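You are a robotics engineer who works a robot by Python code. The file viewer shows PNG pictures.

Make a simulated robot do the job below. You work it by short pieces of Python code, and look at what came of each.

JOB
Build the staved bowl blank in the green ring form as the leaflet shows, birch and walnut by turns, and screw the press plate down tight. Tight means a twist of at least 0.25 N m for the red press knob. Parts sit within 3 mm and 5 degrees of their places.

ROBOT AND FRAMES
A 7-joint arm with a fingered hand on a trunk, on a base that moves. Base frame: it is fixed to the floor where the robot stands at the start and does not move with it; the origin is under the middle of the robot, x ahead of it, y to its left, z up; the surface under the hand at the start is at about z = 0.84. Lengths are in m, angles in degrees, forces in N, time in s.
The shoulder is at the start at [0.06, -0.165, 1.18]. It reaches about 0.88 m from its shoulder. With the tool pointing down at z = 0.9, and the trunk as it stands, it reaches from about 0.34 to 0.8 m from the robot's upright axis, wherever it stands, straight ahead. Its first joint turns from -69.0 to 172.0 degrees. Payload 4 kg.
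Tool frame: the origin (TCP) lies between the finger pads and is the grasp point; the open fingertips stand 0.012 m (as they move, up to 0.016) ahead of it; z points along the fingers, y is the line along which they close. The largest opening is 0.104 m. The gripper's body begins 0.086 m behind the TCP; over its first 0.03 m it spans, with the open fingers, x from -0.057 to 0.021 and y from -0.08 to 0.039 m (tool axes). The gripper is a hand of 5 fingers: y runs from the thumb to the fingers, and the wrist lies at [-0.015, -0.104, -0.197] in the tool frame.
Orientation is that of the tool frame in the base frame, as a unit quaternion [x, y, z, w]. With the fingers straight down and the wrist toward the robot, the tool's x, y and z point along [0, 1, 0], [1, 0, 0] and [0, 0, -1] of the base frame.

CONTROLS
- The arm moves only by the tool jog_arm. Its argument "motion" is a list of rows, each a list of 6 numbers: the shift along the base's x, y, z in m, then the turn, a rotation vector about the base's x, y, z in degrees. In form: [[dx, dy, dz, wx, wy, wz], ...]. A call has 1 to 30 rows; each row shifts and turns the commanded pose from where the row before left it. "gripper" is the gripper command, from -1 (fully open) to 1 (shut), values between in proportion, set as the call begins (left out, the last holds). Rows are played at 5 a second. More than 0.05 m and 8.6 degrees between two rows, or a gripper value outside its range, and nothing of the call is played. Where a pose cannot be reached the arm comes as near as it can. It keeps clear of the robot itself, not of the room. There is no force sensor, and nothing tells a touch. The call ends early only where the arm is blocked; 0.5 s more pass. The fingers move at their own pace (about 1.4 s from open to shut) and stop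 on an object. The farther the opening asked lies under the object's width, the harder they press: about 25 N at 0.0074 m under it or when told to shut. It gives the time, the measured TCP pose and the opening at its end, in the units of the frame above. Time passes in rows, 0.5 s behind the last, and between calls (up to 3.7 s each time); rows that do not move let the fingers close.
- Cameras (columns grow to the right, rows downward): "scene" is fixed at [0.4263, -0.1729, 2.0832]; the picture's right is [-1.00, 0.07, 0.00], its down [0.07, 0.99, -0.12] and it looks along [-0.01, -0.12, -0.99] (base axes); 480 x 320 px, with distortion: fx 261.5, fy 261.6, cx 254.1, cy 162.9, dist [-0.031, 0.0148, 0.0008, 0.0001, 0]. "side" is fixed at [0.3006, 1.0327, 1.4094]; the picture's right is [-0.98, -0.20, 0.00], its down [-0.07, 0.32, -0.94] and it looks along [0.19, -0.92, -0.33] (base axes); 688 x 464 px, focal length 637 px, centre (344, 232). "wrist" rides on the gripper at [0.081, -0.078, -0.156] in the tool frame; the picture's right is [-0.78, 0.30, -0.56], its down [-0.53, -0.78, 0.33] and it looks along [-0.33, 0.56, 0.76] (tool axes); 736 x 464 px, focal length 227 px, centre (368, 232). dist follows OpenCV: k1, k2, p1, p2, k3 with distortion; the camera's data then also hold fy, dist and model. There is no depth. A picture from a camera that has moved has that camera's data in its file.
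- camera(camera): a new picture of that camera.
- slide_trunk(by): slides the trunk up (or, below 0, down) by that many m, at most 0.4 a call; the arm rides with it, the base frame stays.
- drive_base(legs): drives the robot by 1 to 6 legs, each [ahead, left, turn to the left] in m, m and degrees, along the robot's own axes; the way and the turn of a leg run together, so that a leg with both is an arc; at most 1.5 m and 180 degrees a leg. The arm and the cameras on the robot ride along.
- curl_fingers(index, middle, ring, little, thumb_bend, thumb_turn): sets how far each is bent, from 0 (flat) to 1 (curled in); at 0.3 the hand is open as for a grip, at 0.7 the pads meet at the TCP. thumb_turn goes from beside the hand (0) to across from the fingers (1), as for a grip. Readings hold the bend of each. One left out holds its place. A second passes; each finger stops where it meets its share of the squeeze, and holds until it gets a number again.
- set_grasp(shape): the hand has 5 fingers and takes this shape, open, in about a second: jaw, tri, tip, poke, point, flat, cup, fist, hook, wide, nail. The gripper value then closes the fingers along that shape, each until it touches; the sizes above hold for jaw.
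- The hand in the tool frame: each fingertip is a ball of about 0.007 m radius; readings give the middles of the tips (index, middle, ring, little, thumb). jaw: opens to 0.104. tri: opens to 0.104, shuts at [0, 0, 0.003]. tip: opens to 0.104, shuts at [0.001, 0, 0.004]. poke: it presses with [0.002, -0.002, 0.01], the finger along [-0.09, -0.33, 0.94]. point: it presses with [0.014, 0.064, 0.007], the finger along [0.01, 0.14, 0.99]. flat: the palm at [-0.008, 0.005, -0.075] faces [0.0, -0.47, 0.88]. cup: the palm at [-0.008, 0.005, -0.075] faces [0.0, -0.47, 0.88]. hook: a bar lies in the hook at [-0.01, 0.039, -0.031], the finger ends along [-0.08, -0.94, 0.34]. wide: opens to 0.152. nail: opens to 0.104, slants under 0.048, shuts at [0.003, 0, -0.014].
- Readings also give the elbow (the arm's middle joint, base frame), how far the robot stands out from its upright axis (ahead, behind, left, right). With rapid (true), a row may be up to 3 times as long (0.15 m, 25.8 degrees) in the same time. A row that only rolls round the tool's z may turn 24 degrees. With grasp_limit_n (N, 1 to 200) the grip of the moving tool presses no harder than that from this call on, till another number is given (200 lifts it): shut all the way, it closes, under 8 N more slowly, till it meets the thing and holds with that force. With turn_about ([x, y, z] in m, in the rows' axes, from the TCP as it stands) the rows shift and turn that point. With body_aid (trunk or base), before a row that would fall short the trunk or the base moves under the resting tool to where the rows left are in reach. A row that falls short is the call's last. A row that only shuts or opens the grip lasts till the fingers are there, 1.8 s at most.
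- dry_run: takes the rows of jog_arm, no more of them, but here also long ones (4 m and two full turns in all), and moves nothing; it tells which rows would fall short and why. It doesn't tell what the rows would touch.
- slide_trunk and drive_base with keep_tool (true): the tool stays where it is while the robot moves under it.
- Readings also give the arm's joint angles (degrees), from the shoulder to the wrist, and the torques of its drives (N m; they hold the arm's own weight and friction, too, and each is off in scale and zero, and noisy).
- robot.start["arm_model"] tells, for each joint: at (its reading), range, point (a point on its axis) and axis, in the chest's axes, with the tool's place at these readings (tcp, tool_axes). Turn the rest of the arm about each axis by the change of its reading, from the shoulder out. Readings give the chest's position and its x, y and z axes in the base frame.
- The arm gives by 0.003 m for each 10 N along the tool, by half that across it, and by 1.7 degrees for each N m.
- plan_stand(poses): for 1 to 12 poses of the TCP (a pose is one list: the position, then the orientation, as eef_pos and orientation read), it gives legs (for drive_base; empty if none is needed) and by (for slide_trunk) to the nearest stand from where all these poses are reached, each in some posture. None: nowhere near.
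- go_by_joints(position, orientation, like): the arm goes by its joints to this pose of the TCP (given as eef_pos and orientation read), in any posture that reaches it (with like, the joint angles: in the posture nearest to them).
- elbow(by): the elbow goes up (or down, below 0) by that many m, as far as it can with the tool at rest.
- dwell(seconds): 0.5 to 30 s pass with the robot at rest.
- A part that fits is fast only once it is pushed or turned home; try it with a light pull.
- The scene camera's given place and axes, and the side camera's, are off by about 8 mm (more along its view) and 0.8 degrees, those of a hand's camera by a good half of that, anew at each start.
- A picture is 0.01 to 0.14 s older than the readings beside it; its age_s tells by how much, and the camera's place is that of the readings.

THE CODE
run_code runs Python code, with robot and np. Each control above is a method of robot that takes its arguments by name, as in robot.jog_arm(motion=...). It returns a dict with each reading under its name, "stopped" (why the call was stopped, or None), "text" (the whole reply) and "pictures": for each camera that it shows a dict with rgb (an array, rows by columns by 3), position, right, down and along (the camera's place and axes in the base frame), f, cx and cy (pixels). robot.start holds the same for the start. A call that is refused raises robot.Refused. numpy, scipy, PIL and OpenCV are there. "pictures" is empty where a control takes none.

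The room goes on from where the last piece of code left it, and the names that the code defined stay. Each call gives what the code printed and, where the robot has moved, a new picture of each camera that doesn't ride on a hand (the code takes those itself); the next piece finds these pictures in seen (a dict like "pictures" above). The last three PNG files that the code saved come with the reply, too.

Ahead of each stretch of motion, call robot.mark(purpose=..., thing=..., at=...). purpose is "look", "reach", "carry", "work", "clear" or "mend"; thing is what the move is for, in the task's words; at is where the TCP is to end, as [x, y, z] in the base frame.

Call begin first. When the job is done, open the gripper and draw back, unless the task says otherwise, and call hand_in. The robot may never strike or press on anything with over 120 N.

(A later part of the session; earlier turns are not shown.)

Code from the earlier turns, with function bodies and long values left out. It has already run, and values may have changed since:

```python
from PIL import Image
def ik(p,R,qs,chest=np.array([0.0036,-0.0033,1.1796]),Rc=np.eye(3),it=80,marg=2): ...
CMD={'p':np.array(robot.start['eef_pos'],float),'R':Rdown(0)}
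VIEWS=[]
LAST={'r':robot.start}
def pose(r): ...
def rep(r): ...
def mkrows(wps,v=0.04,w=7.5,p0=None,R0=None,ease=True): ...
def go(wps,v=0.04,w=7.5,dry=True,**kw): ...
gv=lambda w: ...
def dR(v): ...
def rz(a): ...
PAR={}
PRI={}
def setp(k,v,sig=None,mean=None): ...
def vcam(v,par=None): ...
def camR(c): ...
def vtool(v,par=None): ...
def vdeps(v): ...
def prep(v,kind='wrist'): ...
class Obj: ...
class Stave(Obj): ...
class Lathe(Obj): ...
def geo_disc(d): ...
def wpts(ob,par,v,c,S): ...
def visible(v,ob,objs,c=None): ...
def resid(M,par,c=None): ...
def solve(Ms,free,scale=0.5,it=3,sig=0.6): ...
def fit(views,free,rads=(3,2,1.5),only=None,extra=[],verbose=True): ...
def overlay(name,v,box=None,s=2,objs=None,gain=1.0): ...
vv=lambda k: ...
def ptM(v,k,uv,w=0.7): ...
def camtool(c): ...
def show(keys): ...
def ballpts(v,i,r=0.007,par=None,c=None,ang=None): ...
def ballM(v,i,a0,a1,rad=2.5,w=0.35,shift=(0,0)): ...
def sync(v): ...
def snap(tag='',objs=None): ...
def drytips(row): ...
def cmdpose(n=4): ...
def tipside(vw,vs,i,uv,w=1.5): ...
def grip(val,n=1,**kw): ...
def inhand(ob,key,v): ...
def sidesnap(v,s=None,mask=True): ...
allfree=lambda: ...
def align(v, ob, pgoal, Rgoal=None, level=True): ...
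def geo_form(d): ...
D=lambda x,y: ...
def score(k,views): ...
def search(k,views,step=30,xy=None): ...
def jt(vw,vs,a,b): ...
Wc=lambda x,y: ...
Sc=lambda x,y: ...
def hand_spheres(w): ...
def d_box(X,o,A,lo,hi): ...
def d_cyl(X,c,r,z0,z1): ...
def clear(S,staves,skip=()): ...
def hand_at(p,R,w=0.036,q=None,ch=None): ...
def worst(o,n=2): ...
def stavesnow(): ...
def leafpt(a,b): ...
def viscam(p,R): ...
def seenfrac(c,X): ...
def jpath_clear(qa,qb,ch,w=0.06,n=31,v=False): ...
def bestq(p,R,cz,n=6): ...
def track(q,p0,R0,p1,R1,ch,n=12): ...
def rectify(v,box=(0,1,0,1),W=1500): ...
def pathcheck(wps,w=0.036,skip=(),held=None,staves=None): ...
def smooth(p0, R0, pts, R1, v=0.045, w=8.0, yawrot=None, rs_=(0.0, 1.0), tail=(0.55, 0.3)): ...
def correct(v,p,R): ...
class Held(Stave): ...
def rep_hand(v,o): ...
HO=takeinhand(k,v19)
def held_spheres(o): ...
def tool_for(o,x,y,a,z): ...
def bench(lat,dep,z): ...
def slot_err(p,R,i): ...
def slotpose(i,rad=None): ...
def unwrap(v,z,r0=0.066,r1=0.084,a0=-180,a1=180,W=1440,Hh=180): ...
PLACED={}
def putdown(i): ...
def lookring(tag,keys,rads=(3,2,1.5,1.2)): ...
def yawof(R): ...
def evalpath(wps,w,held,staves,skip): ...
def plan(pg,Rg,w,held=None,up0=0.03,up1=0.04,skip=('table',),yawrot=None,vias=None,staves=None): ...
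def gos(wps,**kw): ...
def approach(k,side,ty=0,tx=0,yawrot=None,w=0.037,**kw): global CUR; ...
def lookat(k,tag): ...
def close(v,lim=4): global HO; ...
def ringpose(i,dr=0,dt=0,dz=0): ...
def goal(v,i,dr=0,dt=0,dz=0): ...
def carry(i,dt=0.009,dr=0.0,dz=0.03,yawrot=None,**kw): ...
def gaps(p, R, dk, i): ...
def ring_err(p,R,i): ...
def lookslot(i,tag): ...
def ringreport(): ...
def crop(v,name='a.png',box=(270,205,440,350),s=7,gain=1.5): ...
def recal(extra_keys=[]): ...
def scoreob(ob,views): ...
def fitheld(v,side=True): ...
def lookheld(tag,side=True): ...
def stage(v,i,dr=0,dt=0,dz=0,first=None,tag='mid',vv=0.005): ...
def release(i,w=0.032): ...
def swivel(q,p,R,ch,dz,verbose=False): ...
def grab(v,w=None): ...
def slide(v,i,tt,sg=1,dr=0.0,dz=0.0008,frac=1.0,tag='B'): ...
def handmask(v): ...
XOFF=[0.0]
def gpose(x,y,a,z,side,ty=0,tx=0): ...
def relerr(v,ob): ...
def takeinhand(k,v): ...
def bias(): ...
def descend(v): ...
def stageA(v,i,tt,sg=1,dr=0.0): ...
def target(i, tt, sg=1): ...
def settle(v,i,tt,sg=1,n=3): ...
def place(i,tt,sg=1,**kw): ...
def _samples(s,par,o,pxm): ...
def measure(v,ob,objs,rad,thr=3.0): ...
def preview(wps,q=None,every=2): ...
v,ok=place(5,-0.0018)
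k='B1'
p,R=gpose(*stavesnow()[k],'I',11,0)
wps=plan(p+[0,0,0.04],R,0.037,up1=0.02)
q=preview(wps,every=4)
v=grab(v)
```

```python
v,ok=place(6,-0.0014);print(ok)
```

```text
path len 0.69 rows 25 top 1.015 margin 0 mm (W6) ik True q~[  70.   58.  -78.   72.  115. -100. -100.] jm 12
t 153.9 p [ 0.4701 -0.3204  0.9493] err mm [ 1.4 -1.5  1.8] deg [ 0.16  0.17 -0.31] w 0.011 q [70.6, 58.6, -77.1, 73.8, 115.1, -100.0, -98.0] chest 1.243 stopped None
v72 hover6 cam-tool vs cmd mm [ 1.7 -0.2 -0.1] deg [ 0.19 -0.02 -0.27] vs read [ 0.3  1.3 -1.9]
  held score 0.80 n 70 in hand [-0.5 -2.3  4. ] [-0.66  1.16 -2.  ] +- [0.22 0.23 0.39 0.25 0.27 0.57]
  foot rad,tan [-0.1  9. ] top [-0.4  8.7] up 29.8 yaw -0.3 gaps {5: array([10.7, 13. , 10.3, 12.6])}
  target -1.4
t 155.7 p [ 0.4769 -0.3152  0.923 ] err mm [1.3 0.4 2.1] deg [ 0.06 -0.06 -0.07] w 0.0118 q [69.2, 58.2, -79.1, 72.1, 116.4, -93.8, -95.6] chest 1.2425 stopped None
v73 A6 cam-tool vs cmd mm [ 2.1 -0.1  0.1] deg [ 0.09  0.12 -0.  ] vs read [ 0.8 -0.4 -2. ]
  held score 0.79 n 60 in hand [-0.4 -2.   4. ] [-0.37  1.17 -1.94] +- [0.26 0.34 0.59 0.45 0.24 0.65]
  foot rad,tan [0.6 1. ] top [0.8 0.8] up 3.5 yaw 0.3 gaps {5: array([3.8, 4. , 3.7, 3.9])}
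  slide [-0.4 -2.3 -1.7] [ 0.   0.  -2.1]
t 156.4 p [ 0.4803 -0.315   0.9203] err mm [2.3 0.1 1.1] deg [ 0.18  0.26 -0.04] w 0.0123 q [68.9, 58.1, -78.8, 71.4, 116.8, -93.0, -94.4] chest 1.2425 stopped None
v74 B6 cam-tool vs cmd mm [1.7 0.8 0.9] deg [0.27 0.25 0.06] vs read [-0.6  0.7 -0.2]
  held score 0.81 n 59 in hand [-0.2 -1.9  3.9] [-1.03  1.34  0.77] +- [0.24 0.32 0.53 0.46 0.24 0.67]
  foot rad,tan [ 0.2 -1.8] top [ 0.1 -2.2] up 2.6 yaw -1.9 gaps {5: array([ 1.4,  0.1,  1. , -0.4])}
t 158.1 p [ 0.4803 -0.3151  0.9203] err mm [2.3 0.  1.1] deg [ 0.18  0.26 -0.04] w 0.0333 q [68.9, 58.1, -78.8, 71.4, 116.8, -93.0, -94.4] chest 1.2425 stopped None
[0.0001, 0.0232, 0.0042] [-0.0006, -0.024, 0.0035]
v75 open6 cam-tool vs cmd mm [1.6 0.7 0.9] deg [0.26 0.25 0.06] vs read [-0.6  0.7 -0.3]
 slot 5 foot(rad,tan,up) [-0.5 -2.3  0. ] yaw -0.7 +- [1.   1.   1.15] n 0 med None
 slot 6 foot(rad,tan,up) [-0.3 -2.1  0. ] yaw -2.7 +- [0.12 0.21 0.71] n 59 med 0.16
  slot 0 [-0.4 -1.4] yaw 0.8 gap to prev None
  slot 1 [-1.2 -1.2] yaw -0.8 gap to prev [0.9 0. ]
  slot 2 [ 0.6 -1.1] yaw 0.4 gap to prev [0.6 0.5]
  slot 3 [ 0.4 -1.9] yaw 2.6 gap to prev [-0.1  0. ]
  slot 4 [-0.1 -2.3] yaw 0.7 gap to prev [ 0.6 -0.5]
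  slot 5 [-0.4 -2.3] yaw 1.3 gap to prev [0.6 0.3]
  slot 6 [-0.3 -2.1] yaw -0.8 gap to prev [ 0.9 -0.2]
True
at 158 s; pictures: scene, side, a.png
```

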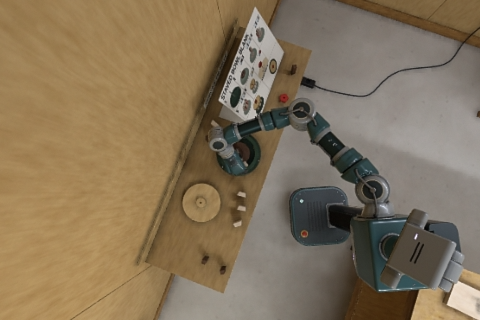

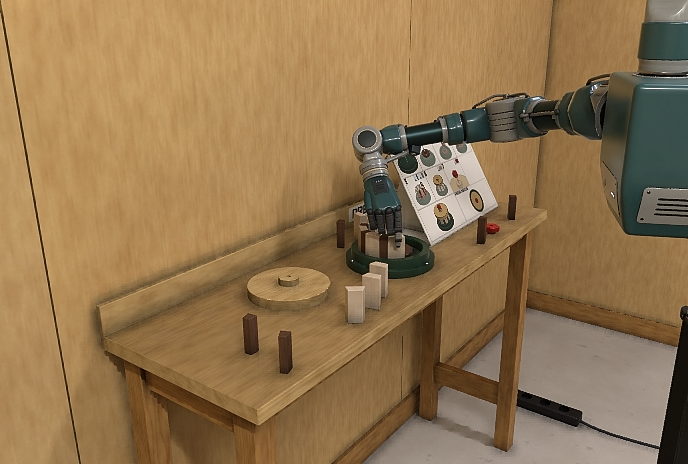

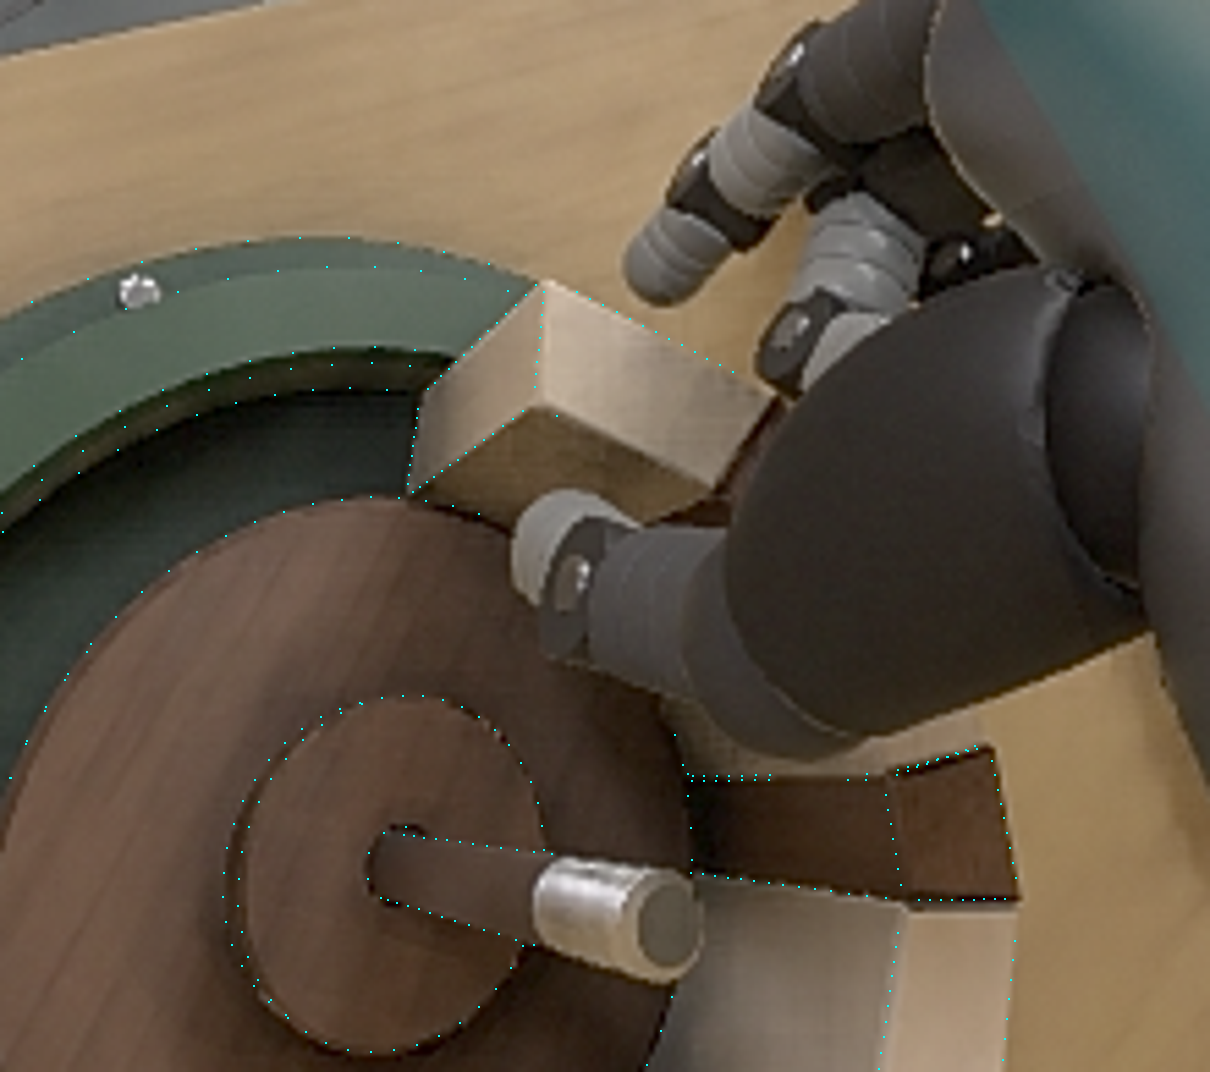

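```python
XOFF[0]=0.001
k='W4';ch=np.array(LAST['r']['chest position'])
for ty in (0,5,10):
    p,R=gpose(*stavesnow()[k],'O',ty,0)
    wps=plan(p+[0,0,0.04],R,0.037,up1=0.02)
    if wps is None: continue
    q=preview(wps,every=6)
    print(ty,worst(clear(hand_at(p,R,0.037,q,ch),stavesnow(),skip=(k,)),4))
    x,y,a,z=slotpose(7);p2,R2=gpose(x,y,a,z,'O',ty,0);q2,ok=ik(p2,R2,q,ch);print(np.round(q2),ok,worst(clear(hand_at(p2,R2,0.032,q2,ch),stavesnow(),skip=(k,)),4))
```

```text
path len 0.38 rows 30 top 1.015 margin 4 mm (rod) ik True q~[ 75.  45. -83.  57.  47. -91. 104.] jm 17
    [ 0.478  -0.3151  0.9411] 108 [ 70.  59. -78.  72. 117. -95. -93.] True
    [ 0.5027 -0.3366  1.0114] 70 [ 74.  70. -75.  80. 120. -78. -62.] True
    [ 0.5429 -0.3716  1.0149] 24 [ 75.  78. -78.  91. 101. -53. -14.] True
    [ 0.5832 -0.4068  1.0145] -23 [ 78.  74. -81.  95.  61. -61.  53.] True
    [ 0.6232 -0.4417  1.0092] -70 [ 81.  56. -82.  76.  48. -88.  91.] True
    [ 0.6347 -0.4516  0.9394] -90 [ 76.  45. -83.  57.  47. -91. 104.] True
0 [('wall', 18), ('B7', 21), ('B8', 38), ('board', 40)]
[ 67.  74. -89. 123.  36. -82. 104.] True [('B1', 9), ('rod', 12), ('W6', 26), ('form', 28)]
 path len 0.38 rows 30 top 1.015 margin 4 mm (rod) ik True q~[ 75.  49. -83.  64.  46. -88. 110.] jm 17
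    [ 0.478  -0.3151  0.9411] 108 [ 70.  59. -78.  72. 117. -95. -93.] True
    [ 0.5026 -0.3366  1.0114] 70 [ 74.  70. -75.  79. 121. -79. -62.] True
    [ 0.5428 -0.3717  1.0149] 24 [ 75.  78. -78.  89. 104. -54. -16.] True
    [ 0.583  -0.4068  1.0145] -23 [ 78.  75. -82.  95.  63. -57.  52.] True
    [ 0.623  -0.4418  1.0092] -70 [ 80.  59. -82.  80.  48. -84.  94.] True
    [ 0.6344 -0.4516  0.9393] -90 [ 75.  49. -84.  64.  47. -88. 110.] True
5 [('B7', 18), ('wall', 32), ('B8', 34), ('board', 41)]
[ 66.  77. -90. 124.  34. -77. 107.] True [('B1', 9), ('rod', 12), ('W6', 27), ('form', 28)]
 path len 0.38 rows 30 top 1.015 margin 4 mm (rod) ik True q~[ 74.  52. -83.  69.  45. -85. 115.] jm 17
    [ 0.478  -0.3151  0.9411] 108 [ 70.  59. -78.  72. 117. -95. -93.] True
    [ 0.5026 -0.3366  1.0114] 70 [ 74.  69. -75.  78. 121. -80. -62.] True
    [ 0.5427 -0.3717  1.0149] 24 [ 75.  77. -78.  88. 107. -54. -17.] True
    [ 0.5829 -0.4069  1.0145] -23 [ 78.  76. -82.  94.  66. -54.  52.] True
    [ 0.6228 -0.4418  1.0092] -70 [ 80.  62. -82.  83.  48. -81.  98.] True
    [ 0.6341 -0.4516  0.9392] -90 [ 74.  52. -84.  69.  45. -85. 115.] True
10 [('B7', 15), ('B8', 31), ('board', 42), ('form', 44)]
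[ 65.  80. -91. 125.  32. -71. 111.] True [('B1', 9), ('rod', 13), ('W6', 28), ('form', 28)]
at 158 s; pictures: none, as the robot has not moved
```

```python
v=approach('W4','O',4);v=grab(v)
if v is not None: crop(v)
```

```text
path len 0.38 rows 30 top 1.015 margin 4 mm (rod) ik True q~[ 75.  48. -83.  62.  47. -89. 109.] jm 17
t 164.6 p [ 0.6358 -0.4515  0.9389] err mm [ 1.4  0.1 -0.4] deg [ 0.12 -0.01 -0.35] w 0.0367 q [76.3, 48.6, -84.2, 63.9, 47.2, -89.7, 109.6] chest 1.2402 stopped None
v76 hoverW4 cam-tool vs cmd mm [ 1.4  0.5 -1.2] deg [ 0.06  0.18 -0.43] vs read [-0.   0.4 -0.7]
  W4 score 0.79 82 shift [0.5 0.4 1. ]
t 165.9 p [ 0.6349 -0.4515  0.9016] err mm [1.  0.6 1.4] deg [ 0.07 -0.24 -0.13] w 0.0367 q [72.4, 47.8, -84.1, 62.3, 45.8, -85.2, 110.3] chest 1.2402 stopped None
v77 atW4 cam-tool vs cmd mm [ 3.1  0.9 -0.4] deg [ 0.24  0.02 -0.01] vs read [ 2.   0.3 -1.8]
  W4 score 0.59 83 shift [-0.   0.1 -0.4]
  centring mm [-0.6  0.   0.8]
t 167.6 p [ 0.6346 -0.4518  0.9017] err mm [0.7 0.3 1.5] deg [ 0.07 -0.24 -0.13] w 0.0139 q [72.4, 47.9, -84.1, 62.3, 45.8, -85.2, 110.3] chest 1.2402 stopped None
[0.0014, 0.0149, 0.0038] [0.0001, -0.0142, 0.0021]
v78 gripW4 cam-tool vs cmd mm [ 2.9  0.6 -0.4] deg [ 0.22  0.01 -0.04] vs read [ 2.1  0.3 -1.9]
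  held score 0.74 n 65 in hand [0.4 0.4 4.5] [ 0.12 -0.16 -1.35] +- [0.31 0.4  0.56 0.39 0.27 0.79]
at 168 s; pictures: scene, side, a.png
```

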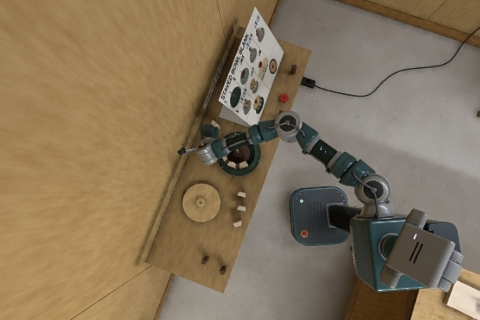

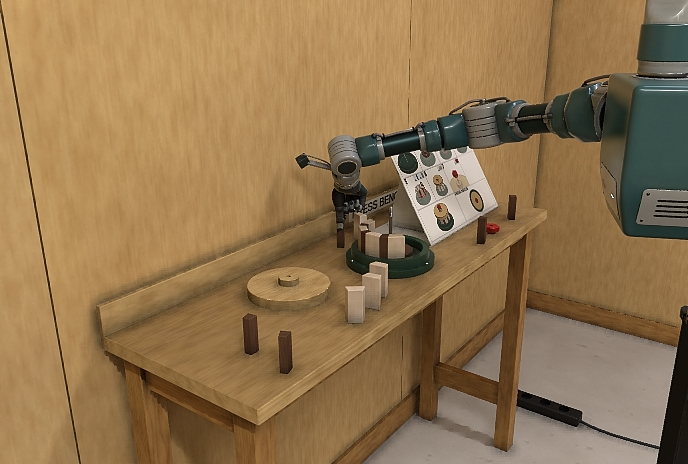

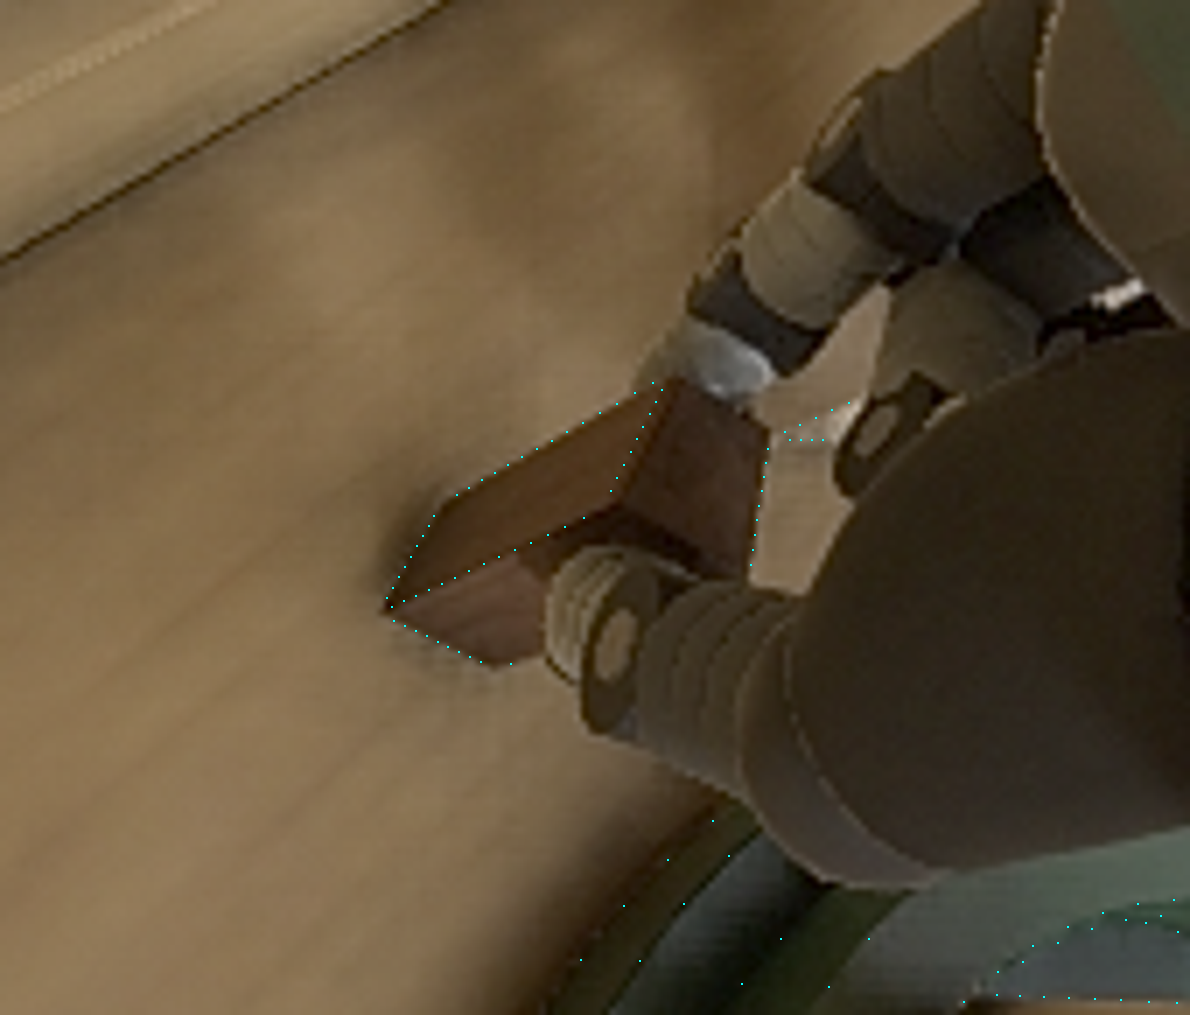

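```python
v=carry(7,dt=0.009)
if v is not None: crop(v,box=(230,185,470,400),s=5)
```

```text
path len 0.52 rows 13 top 1.075 margin 13 mm (rod) ik True q~[ 71.  83. -90. 127.  39. -73.  97.] jm 14
t 170.7 p [ 0.4507 -0.3351  0.9516] err mm [1.5 0.8 3.8] deg [ 0.01 -0.04 -0.37] w 0.0138 q [72.0, 82.3, -89.9, 127.4, 38.9, -74.6, 97.1] chest 1.2426 stopped None
v79 hover7 cam-tool vs cmd mm [3.9 1.5 2.7] deg [ 0.02  0.11 -0.2 ] vs read [ 2.4  0.7 -1.1]
  held score 0.60 n 67 in hand [0.6 0.6 4.5] [ 0.61 -0.1  -0.96] +- [0.31 0.37 0.5  0.38 0.33 0.74]
  foot rad,tan [-0.6  6.6] top [-1.3  6.5] up 30.8 yaw 1.5 gaps {6: array([ 7.8, 10.6,  7.5, 10.3])}
at 171 s; pictures: scene, side, a.png
```

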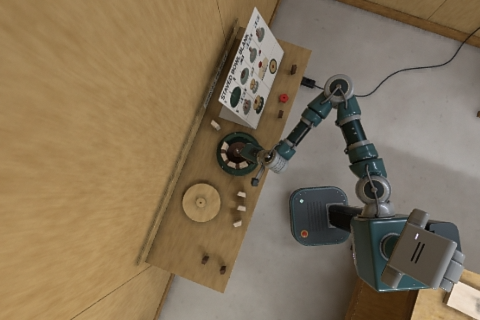

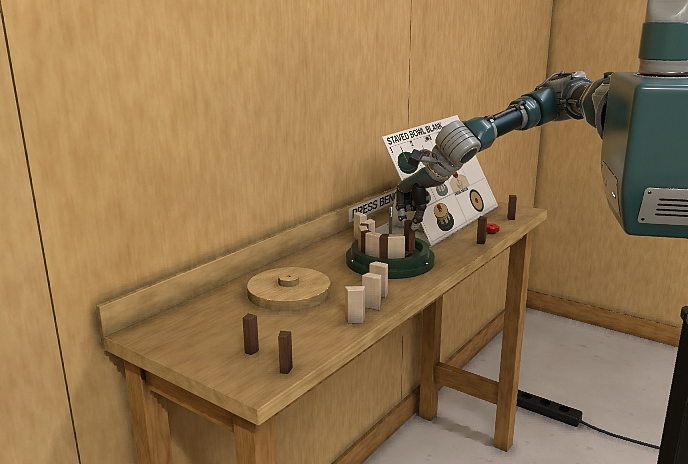

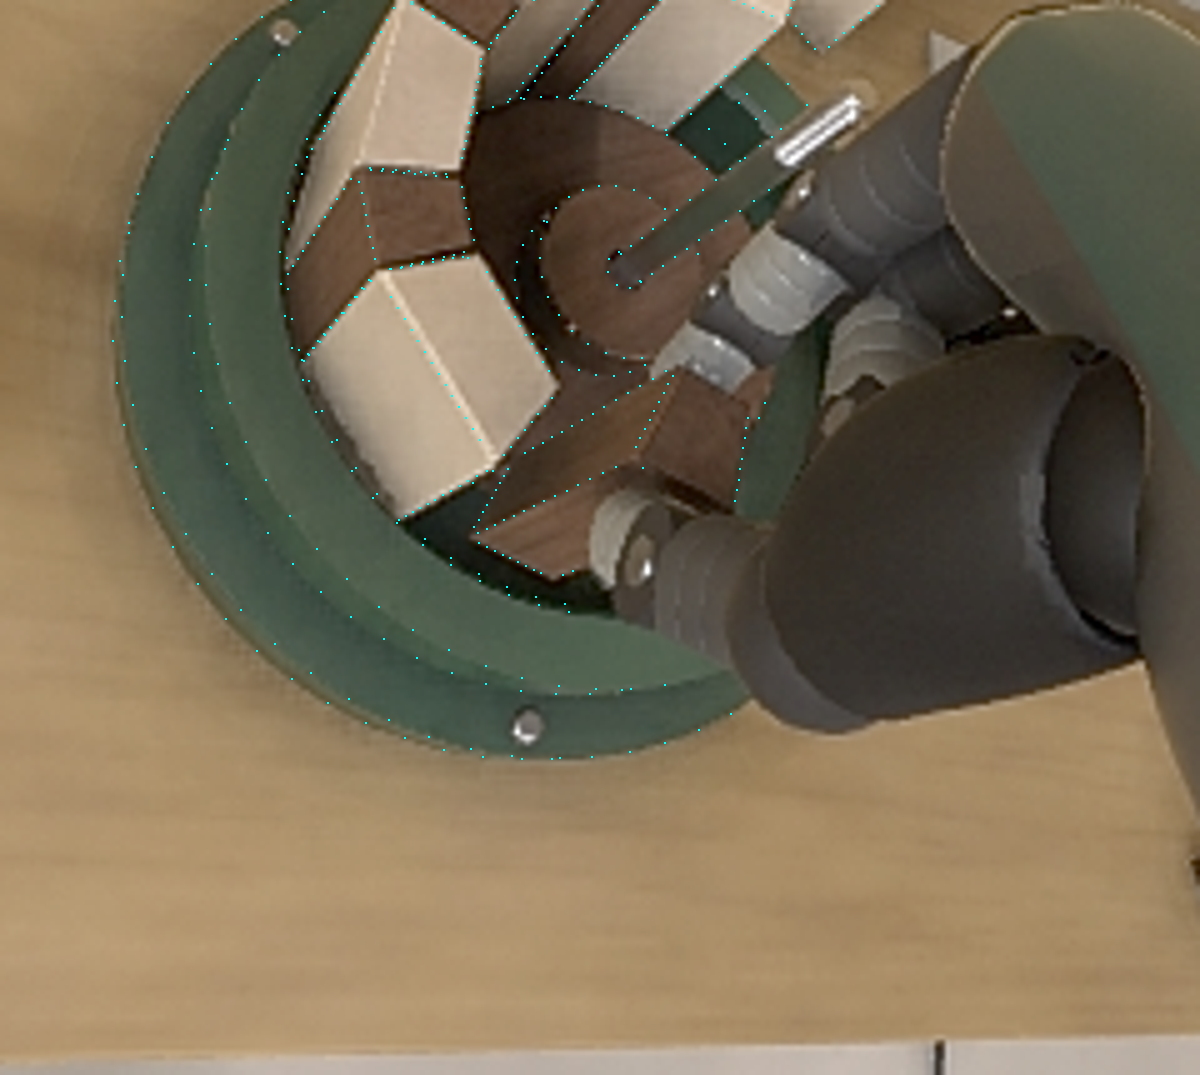

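```python
def refit(vs,slots,sig=(0.0007,0.0007,0.02)):
    keys=[PLACED[j].key for j in slots if j in PLACED]
    for k in keys: setp(k,PAR[k],list(sig))
    fit(vs,[x['id'] for x in vs]+keys,rads=(1.5,1.2),only=[o for o in vs[0]['objs'] if o is not HO],verbose=False)
    for k in keys: setp(k,PAR[k],list(sig))
refit([v],range(16));ringreport()
tt=target(7,-0.0012);print(tt)
v=stageA(v,7,tt)
if v is not None:
    crop(v,box=(230,185,470,400),s=5)
```

```text
slot 0 [ 0.1 -1.9] yaw 1.2 gap to prev None
  slot 1 [-1.1 -1.7] yaw -0.6 gap to prev [1.  0.1]
  slot 2 [ 0.6 -2. ] yaw 0.4 gap to prev [0.3 0.1]
  slot 3 [ 0.7 -2.2] yaw 2.0 gap to prev [0.5 0.6]
  slot 4 [-0.2 -2.8] yaw 1.1 gap to prev [ 0.4 -0.5]
  slot 5 [-0.2 -2.3] yaw 1.0 gap to prev [1.1 0.8]
  slot 6 [-0.8 -2.2] yaw -0.4 gap to prev [ 0.7 -0.2]
-0.0012
t 172.4 p [ 0.452  -0.3302  0.9213] err mm [-0.3  0.8  0.8] deg [0.27 0.17 0.04] w 0.0138 q [68.3, 78.1, -91.1, 125.5, 34.3, -77.9, 106.3] chest 1.2425 stopped None
v80 A7 cam-tool vs cmd mm [ 1.5  1.1 -0. ] deg [0.26 0.14 0.08] vs read [ 1.8  0.3 -0.8]
  held score 0.65 n 35 in hand [0.6 0.5 4.5] [ 0.82  0.18 -0.63] +- [0.36 0.45 0.57 1.47 1.16 1.25]
  foot rad,tan [1.1 1.4] top [0.7 1.9] up 2.8 yaw -0.0 gaps {6: array([3.8, 4.6, 4.2, 5. ])}
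at 172 s; pictures: scene, side, a.png
```

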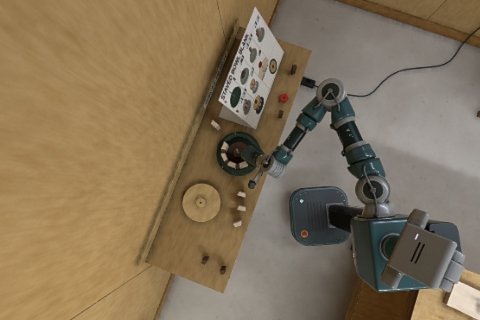

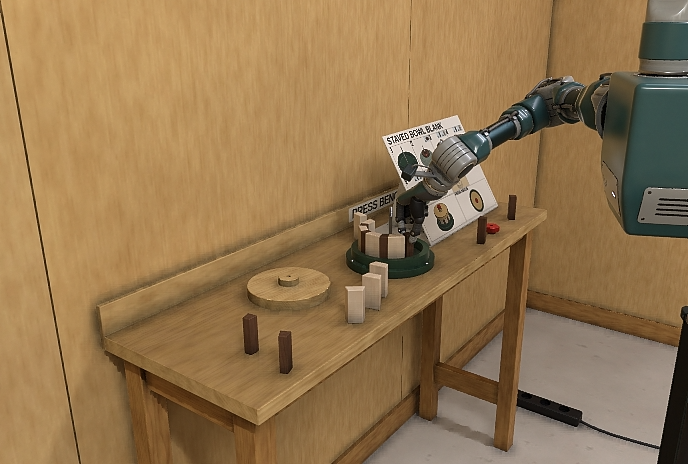

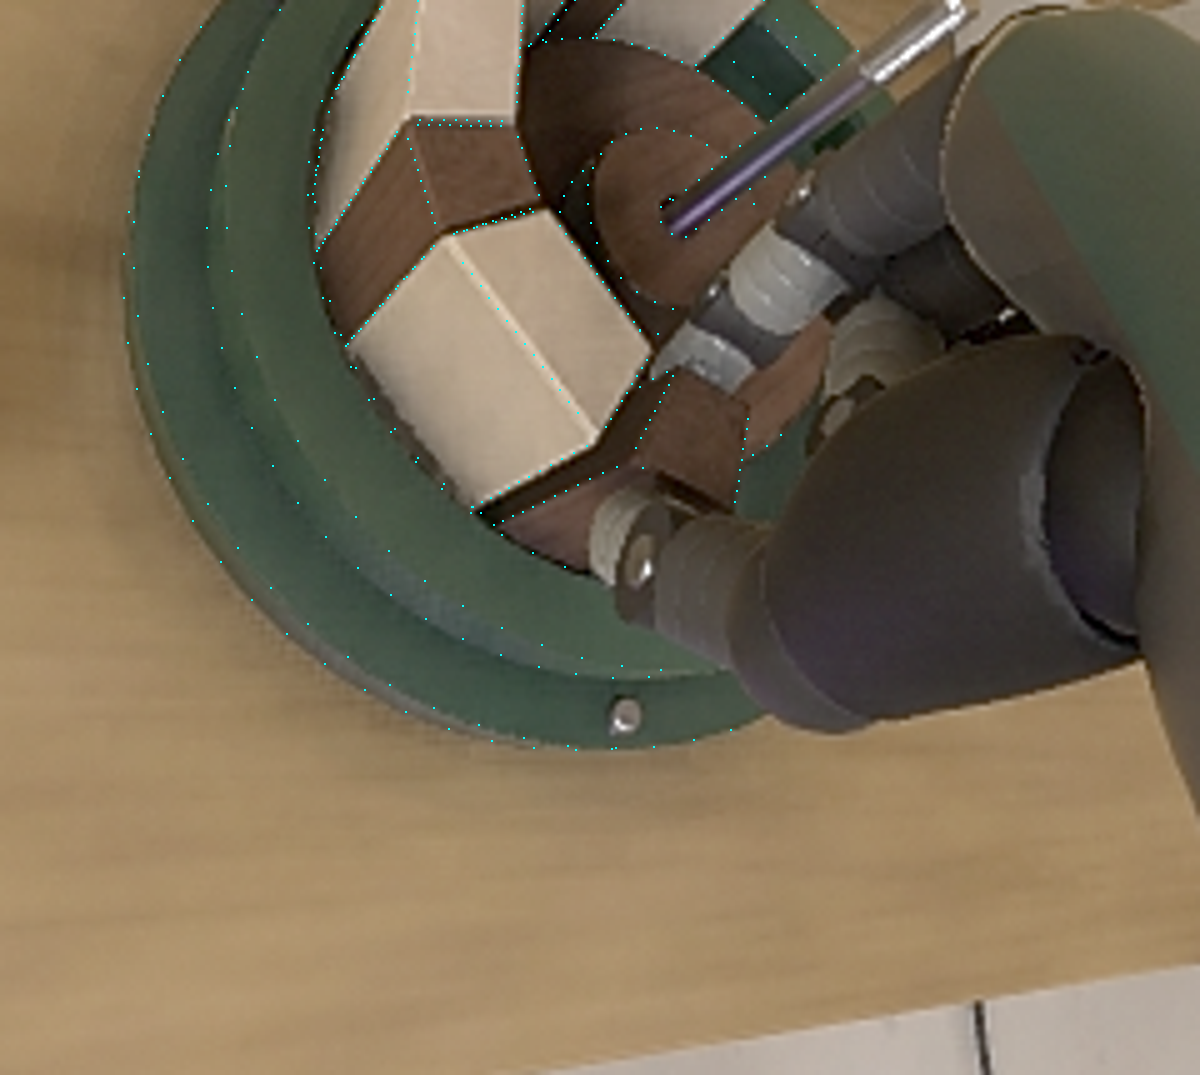

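```python
v,ok=settle(v,7,-0.0015)
if ok: v=release(7);ringreport()
crop(v,box=(230,185,470,400),s=5)
```

```text
slide [-0.9 -2.9 -1. ] [ 0.   0.  -2.2]
t 173.3 p [ 0.4557 -0.3281  0.9208] err mm [0.7 1.6 1.3] deg [ 0.06 -0.02 -0.13] w 0.0138 q [68.2, 76.8, -90.9, 125.2, 34.2, -80.3, 108.6] chest 1.2425 stopped None
v81 B7 cam-tool vs cmd mm [0.8 2.4 2. ] deg [ 0.04 -0.11 -0.01] vs read [0.1 0.8 0.7]
  held score 0.45 n 25 in hand [1.2 1.4 4. ] [ 0.27 -3.73  1.5 ] +- [0.4  0.49 0.61 1.67 1.24 1.82]
  foot rad,tan [-1.3  1.6] top [-0.9 -2.7] up 2.8 yaw -4.7 gaps {6: array([ 4.2,  3.5,  0.1, -0.6])}
STOP: poor fit
at 173 s; pictures: scene, side, a.png
```

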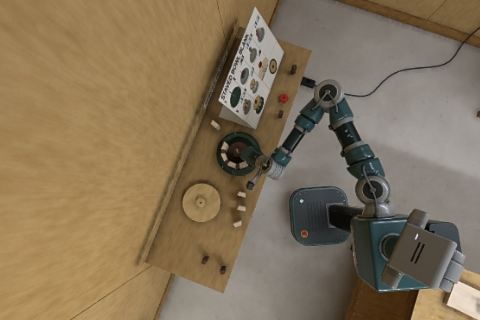

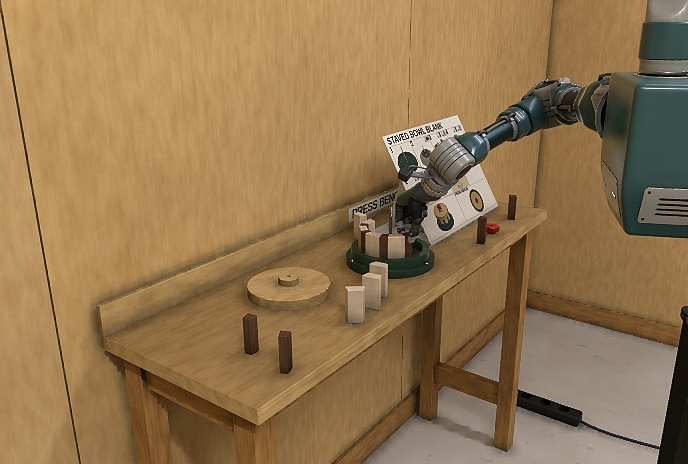

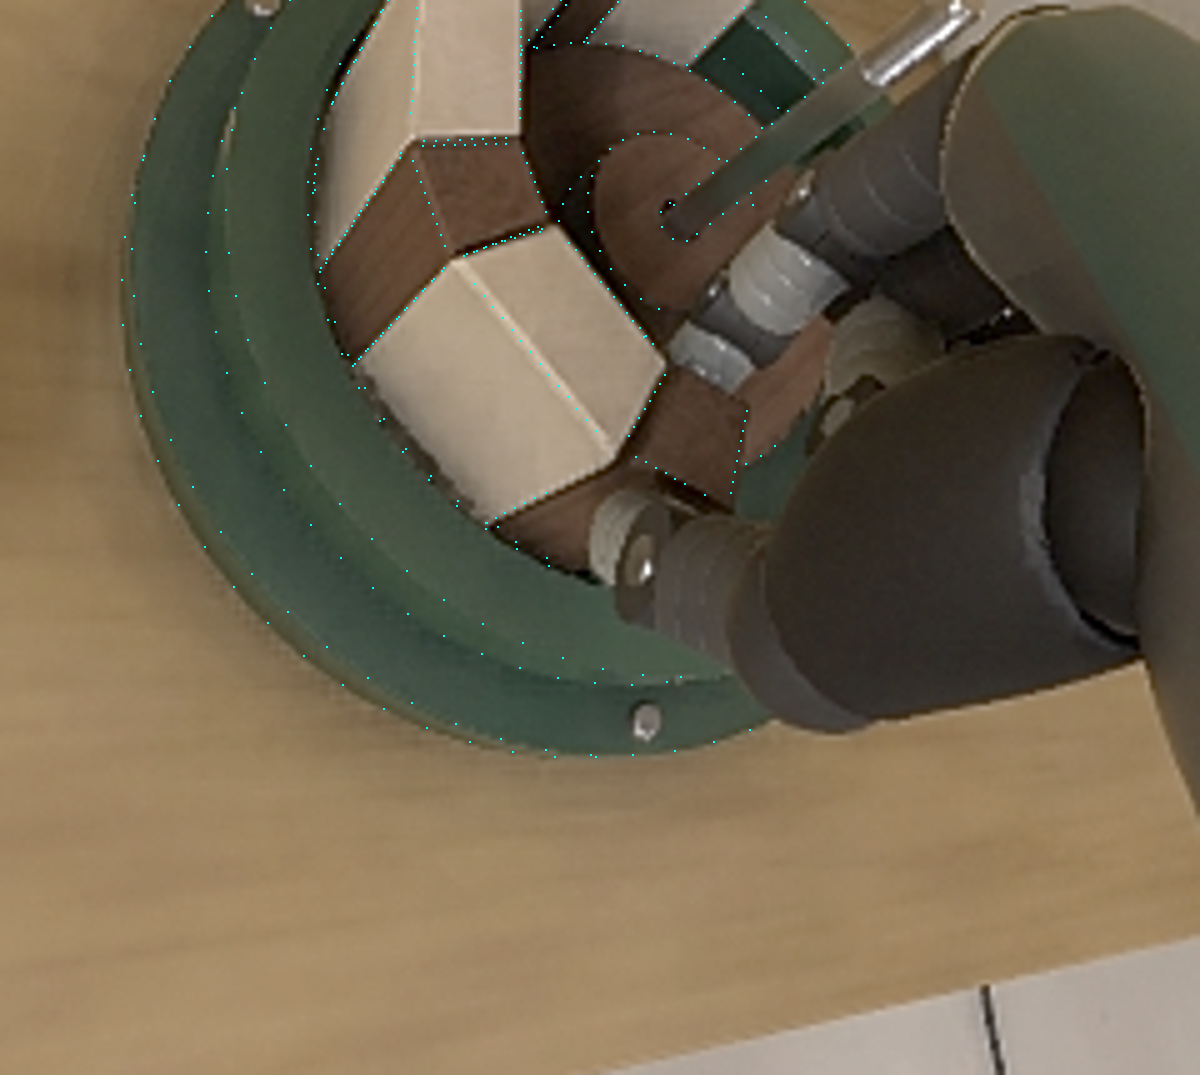

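```python
_fitheld0=fitheld
GOOD={}
def fitheld(v,side=True):
    key=HO.key
    stat=[o for o in v['objs'] if o is not HO]
    try: fit([v],[v['id']],rads=(4,2.5,1.5),only=stat,verbose=False)
    except Exception as e: pass
    if key in GOOD: PAR[key]=GOOD[key].copy()
    n=scoreob(HO,[v])[1]
    if n>=48 or key not in GOOD:
        v=_fitheld0(v,side)
        if v['score']>0.55: GOOD[key]=PAR[key].copy()
        return v
    old=PRI[key];PRI[key]=(GOOD[key].copy(),np.r_[[0.0004]*3,[np.radians(0.8)]*3])
    vv=[v]
    if side:
        if 'side' not in v: v['side']=sidesnap(v)
        vv.append(v['side'])
    fit(vv,[v['id'],key],rads=(2,1.5,1.2),verbose=False);s=scoreob(HO,[v]);v['score']=max(s[0],0.5 if s[0]>0.25 else 0);v['inhand']=PAR[key].copy();PRI[key]=old
    print('  held (hidden) score %.2f n %d'%s,end=' ');rep_hand(v,HO);return v
def reslot(v,i):
    v=fitheld(v);p,R=HO.frame(PAR,v);f,t,dz,yaw=ring_err(p,R,i);v['err']=(f,t,dz,yaw)
    print('  foot rad,tan',np.round(f*1000,1),'top',np.round(t*1000,1),'up %.1f yaw %.1f'%(dz*1000,yaw),'gaps',gaps(p,R,HO.dk,i));return v
GOOD[HO.key]=VIEWS[-2]['inhand'].copy()
v=reslot(VIEWS[-1],7)
box=(320,245,400,330)
ims=[overlay(None,x,box,9,gain=1.8) for x in VIEWS[-2:]]
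im=Image.new('RGB',(ims[0].width*2,ims[0].height));[im.paste(a,(i*a.width,0)) for i,a in enumerate(ims)];im.save('a.png')
overlay('b.png',v['side'],(340,200,440,280),10,gain=1.5)
```

```text
held (hidden) score 0.43 n 19 in hand [0.7 0.6 4.5] [ 0.73  0.38 -0.49] +- [0.24 0.33 0.34 0.71 0.67 0.74]
  foot rad,tan [-0.3 -2. ] top [-0.1 -1.3] up 2.2 yaw 0.4 gaps {6: array([0.5, 0.5, 1.3, 1.2])}
at 173 s; pictures: a.png, b.png
```

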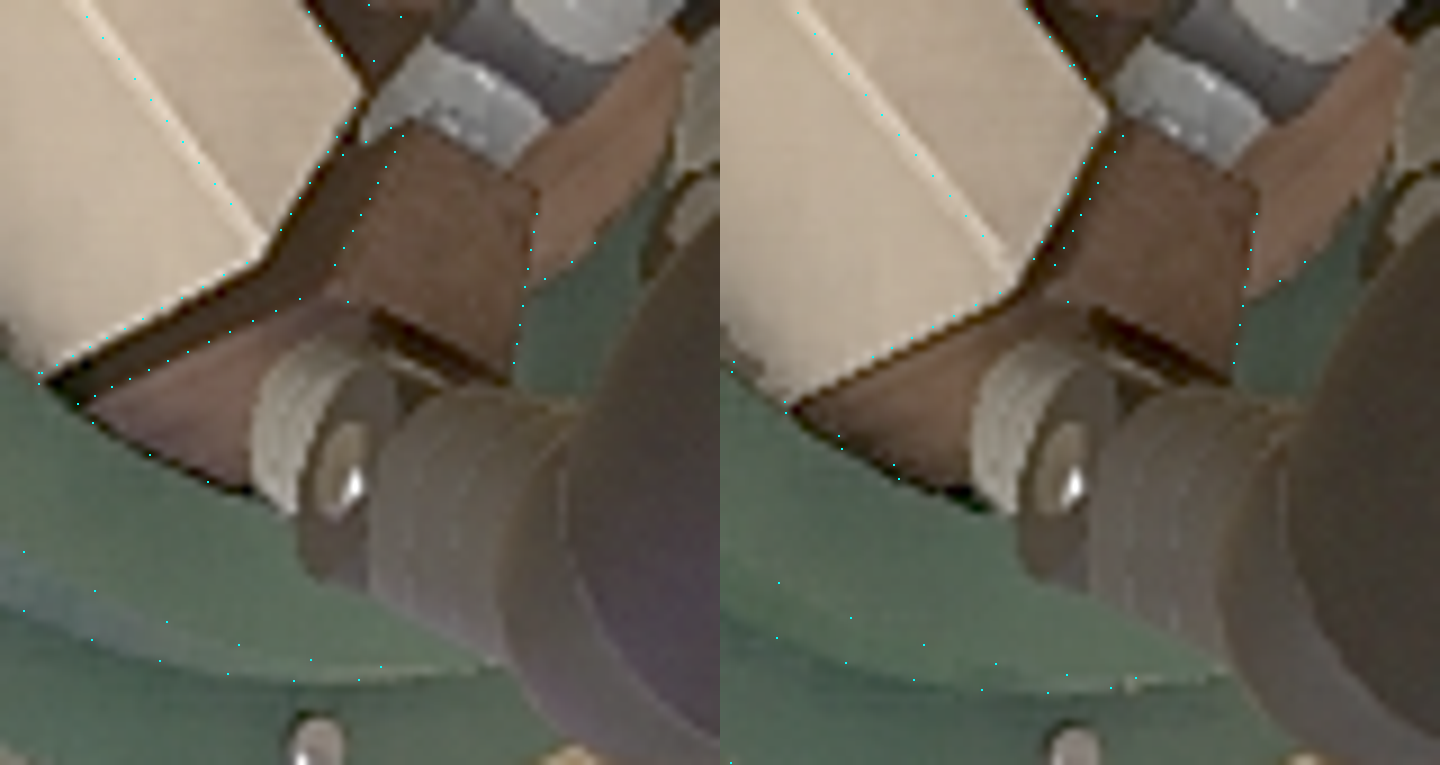

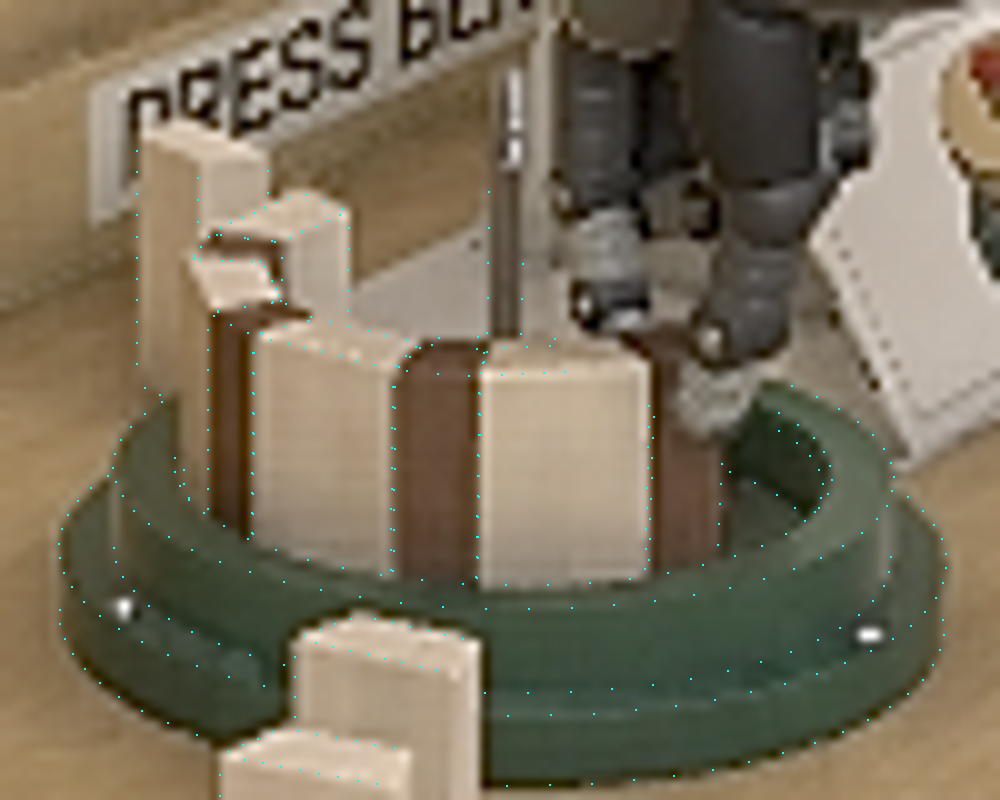

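```python
v=release(7);ringreport()
crop(v,box=(230,185,470,400),s=5)
```

```text
t 174.8 p [ 0.4559 -0.3292  0.9199] err mm [0.9 0.5 0.4] deg [ 0.06 -0.02 -0.13] w 0.0323 q [68.1, 76.8, -90.9, 125.1, 34.2, -80.1, 108.5] chest 1.2425 stopped None
[-0.0003, 0.0226, 0.004] [-0.0001, -0.0241, 0.0035]
v82 open7 cam-tool vs cmd mm [0.6 1.4 0.5] deg [0.08 0.04 0.06] vs read [-0.3  0.9  0.1]
 slot 6 foot(rad,tan,up) [-0.9 -2.   0. ] yaw -3.1 +- [0.12 0.16 0.76] n 69 med 0.22
 slot 7 foot(rad,tan,up) [-1.4 -2.3  0. ] yaw 2.2 +- [0.31 0.43 1.36] n 28 med 0.12
  slot 0 [ 0.1 -1.9] yaw 1.2 gap to prev None
  slot 1 [-1.1 -1.7] yaw -0.6 gap to prev [1.  0.1]
  slot 2 [ 0.6 -2. ] yaw 0.4 gap to prev [0.3 0.1]
  slot 3 [ 0.7 -2.2] yaw 2.0 gap to prev [0.5 0.6]
  slot 4 [-0.2 -2.8] yaw 1.1 gap to prev [ 0.4 -0.5]
  slot 5 [-0.2 -2.3] yaw 1.0 gap to prev [1.1 0.8]
  slot 6 [-0.9 -2.1] yaw -1.2 gap to prev [ 0.9 -0.2]
  slot 7 [-1.4 -2.4] yaw 4.3 gap to prev [-0.7  0.6]
at 175 s; pictures: scene, side, a.png
```

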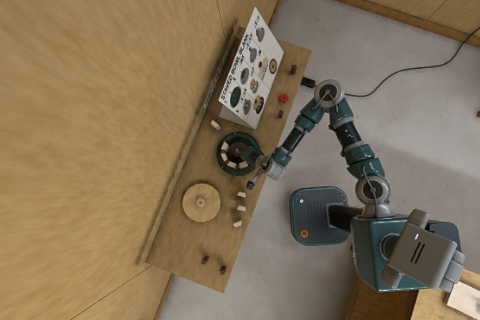

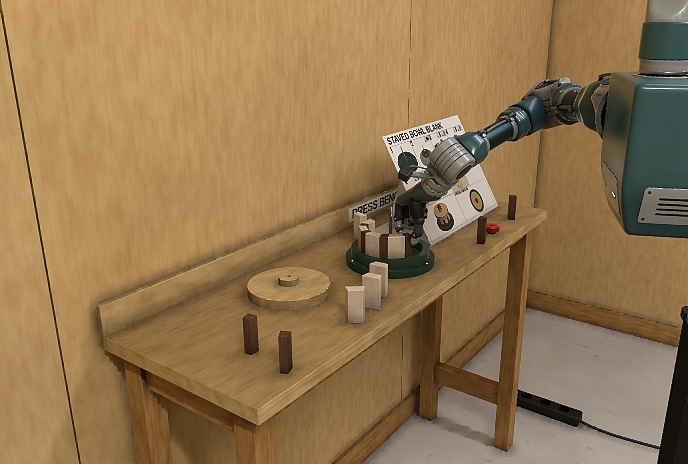

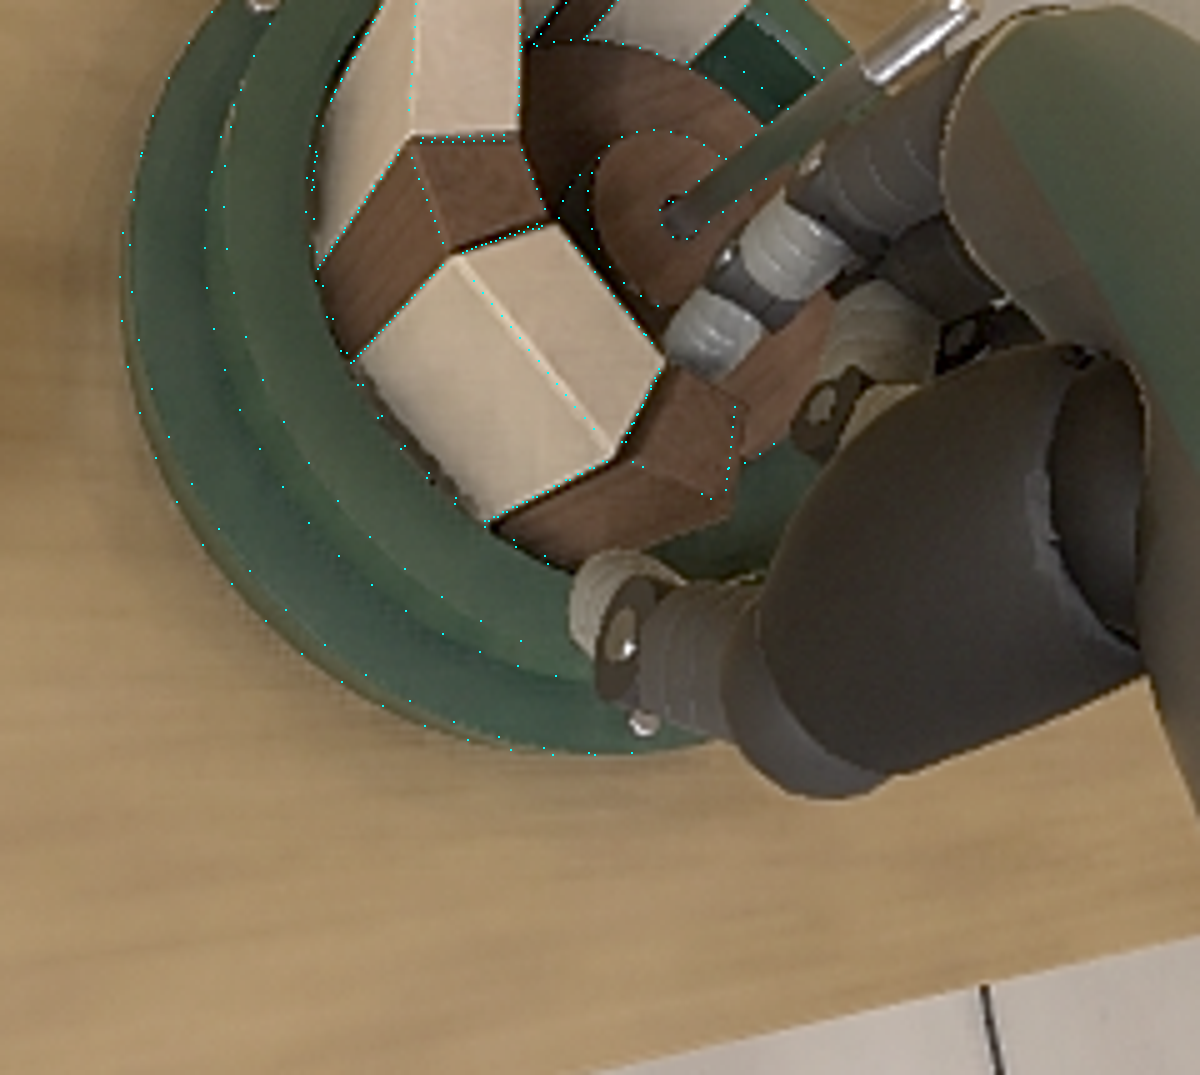

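```python
def release(i,w=0.032):
    robot.mark(purpose='clear',thing=('birch' if i%2==0 else 'walnut')+' stave',at=(CMD['p']+[0,0,0.05]).tolist())
    p,R=HO.frame(PAR,VIEWS[-1]);r=grip(gv(w),1);o=putdown(i);m=p+R[:,2]*0.02;setp(o.key,[m[0],m[1],np.arctan2(R[1,0],R[0,0])],[0.001,0.001,0.03])
    PAR[o.key][2]=slotpose(i)[2]+(PAR[o.key][2]-slotpose(i)[2]+np.pi)%(2*np.pi)-np.pi;setp(o.key,PAR[o.key],[0.001,0.001,0.03])
    keys=[o.key]
    for j in ((i-1)%16,(i+1)%16):
        if j in PLACED: k=PLACED[j].key;setp(k,PAR[k],[0.001,0.001,0.02]);keys.append(k)
    v=snap('open%d'%i);fit([v],[v['id']],rads=(3,2,1.5),only=[x for x in v['objs'] if x is not o],verbose=False)
    fit([v],[v['id']]+keys,rads=(2,1.5,1.2),verbose=False);return v
p,R=HO.frame(PAR,VIEWS[-2]);m=p+R[:,2]*0.02
v=VIEWS[-1]
setp('s7',[m[0],m[1],np.arctan2(R[1,0],R[0,0])],[0.001,0.001,0.03]);fit([v],[v['id'],'s7'],rads=(1.5,1.2));ringreport()
box=(320,245,400,330)
a=overlay(None,v,box,9,gain=1.8);b=overlay(None,v,box,9,gain=1.8,objs=[])
im=Image.new('RGB',(a.width*2,a.height));im.paste(a,(0,0));im.paste(b,(a.width,0));im.save('a.png')
```

```text
n 885 med 0.209
  slot 0 [ 0.1 -1.9] yaw 1.2 gap to prev None
  slot 1 [-1.1 -1.7] yaw -0.6 gap to prev [1.  0.1]
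  slot 2 [ 0.6 -2. ] yaw 0.4 gap to prev [0.3 0.1]
  slot 3 [ 0.7 -2.2] yaw 2.0 gap to prev [0.5 0.6]
  slot 4 [-0.2 -2.8] yaw 1.1 gap to prev [ 0.4 -0.5]
  slot 5 [-0.2 -2.3] yaw 1.0 gap to prev [1.1 0.8]
  slot 6 [-0.9 -2.1] yaw -1.2 gap to prev [ 0.9 -0.2]
  slot 7 [ 0.1 -2.6] yaw 1.2 gap to prev [-0.2 -0. ]
at 175 s; pictures: a.png
```

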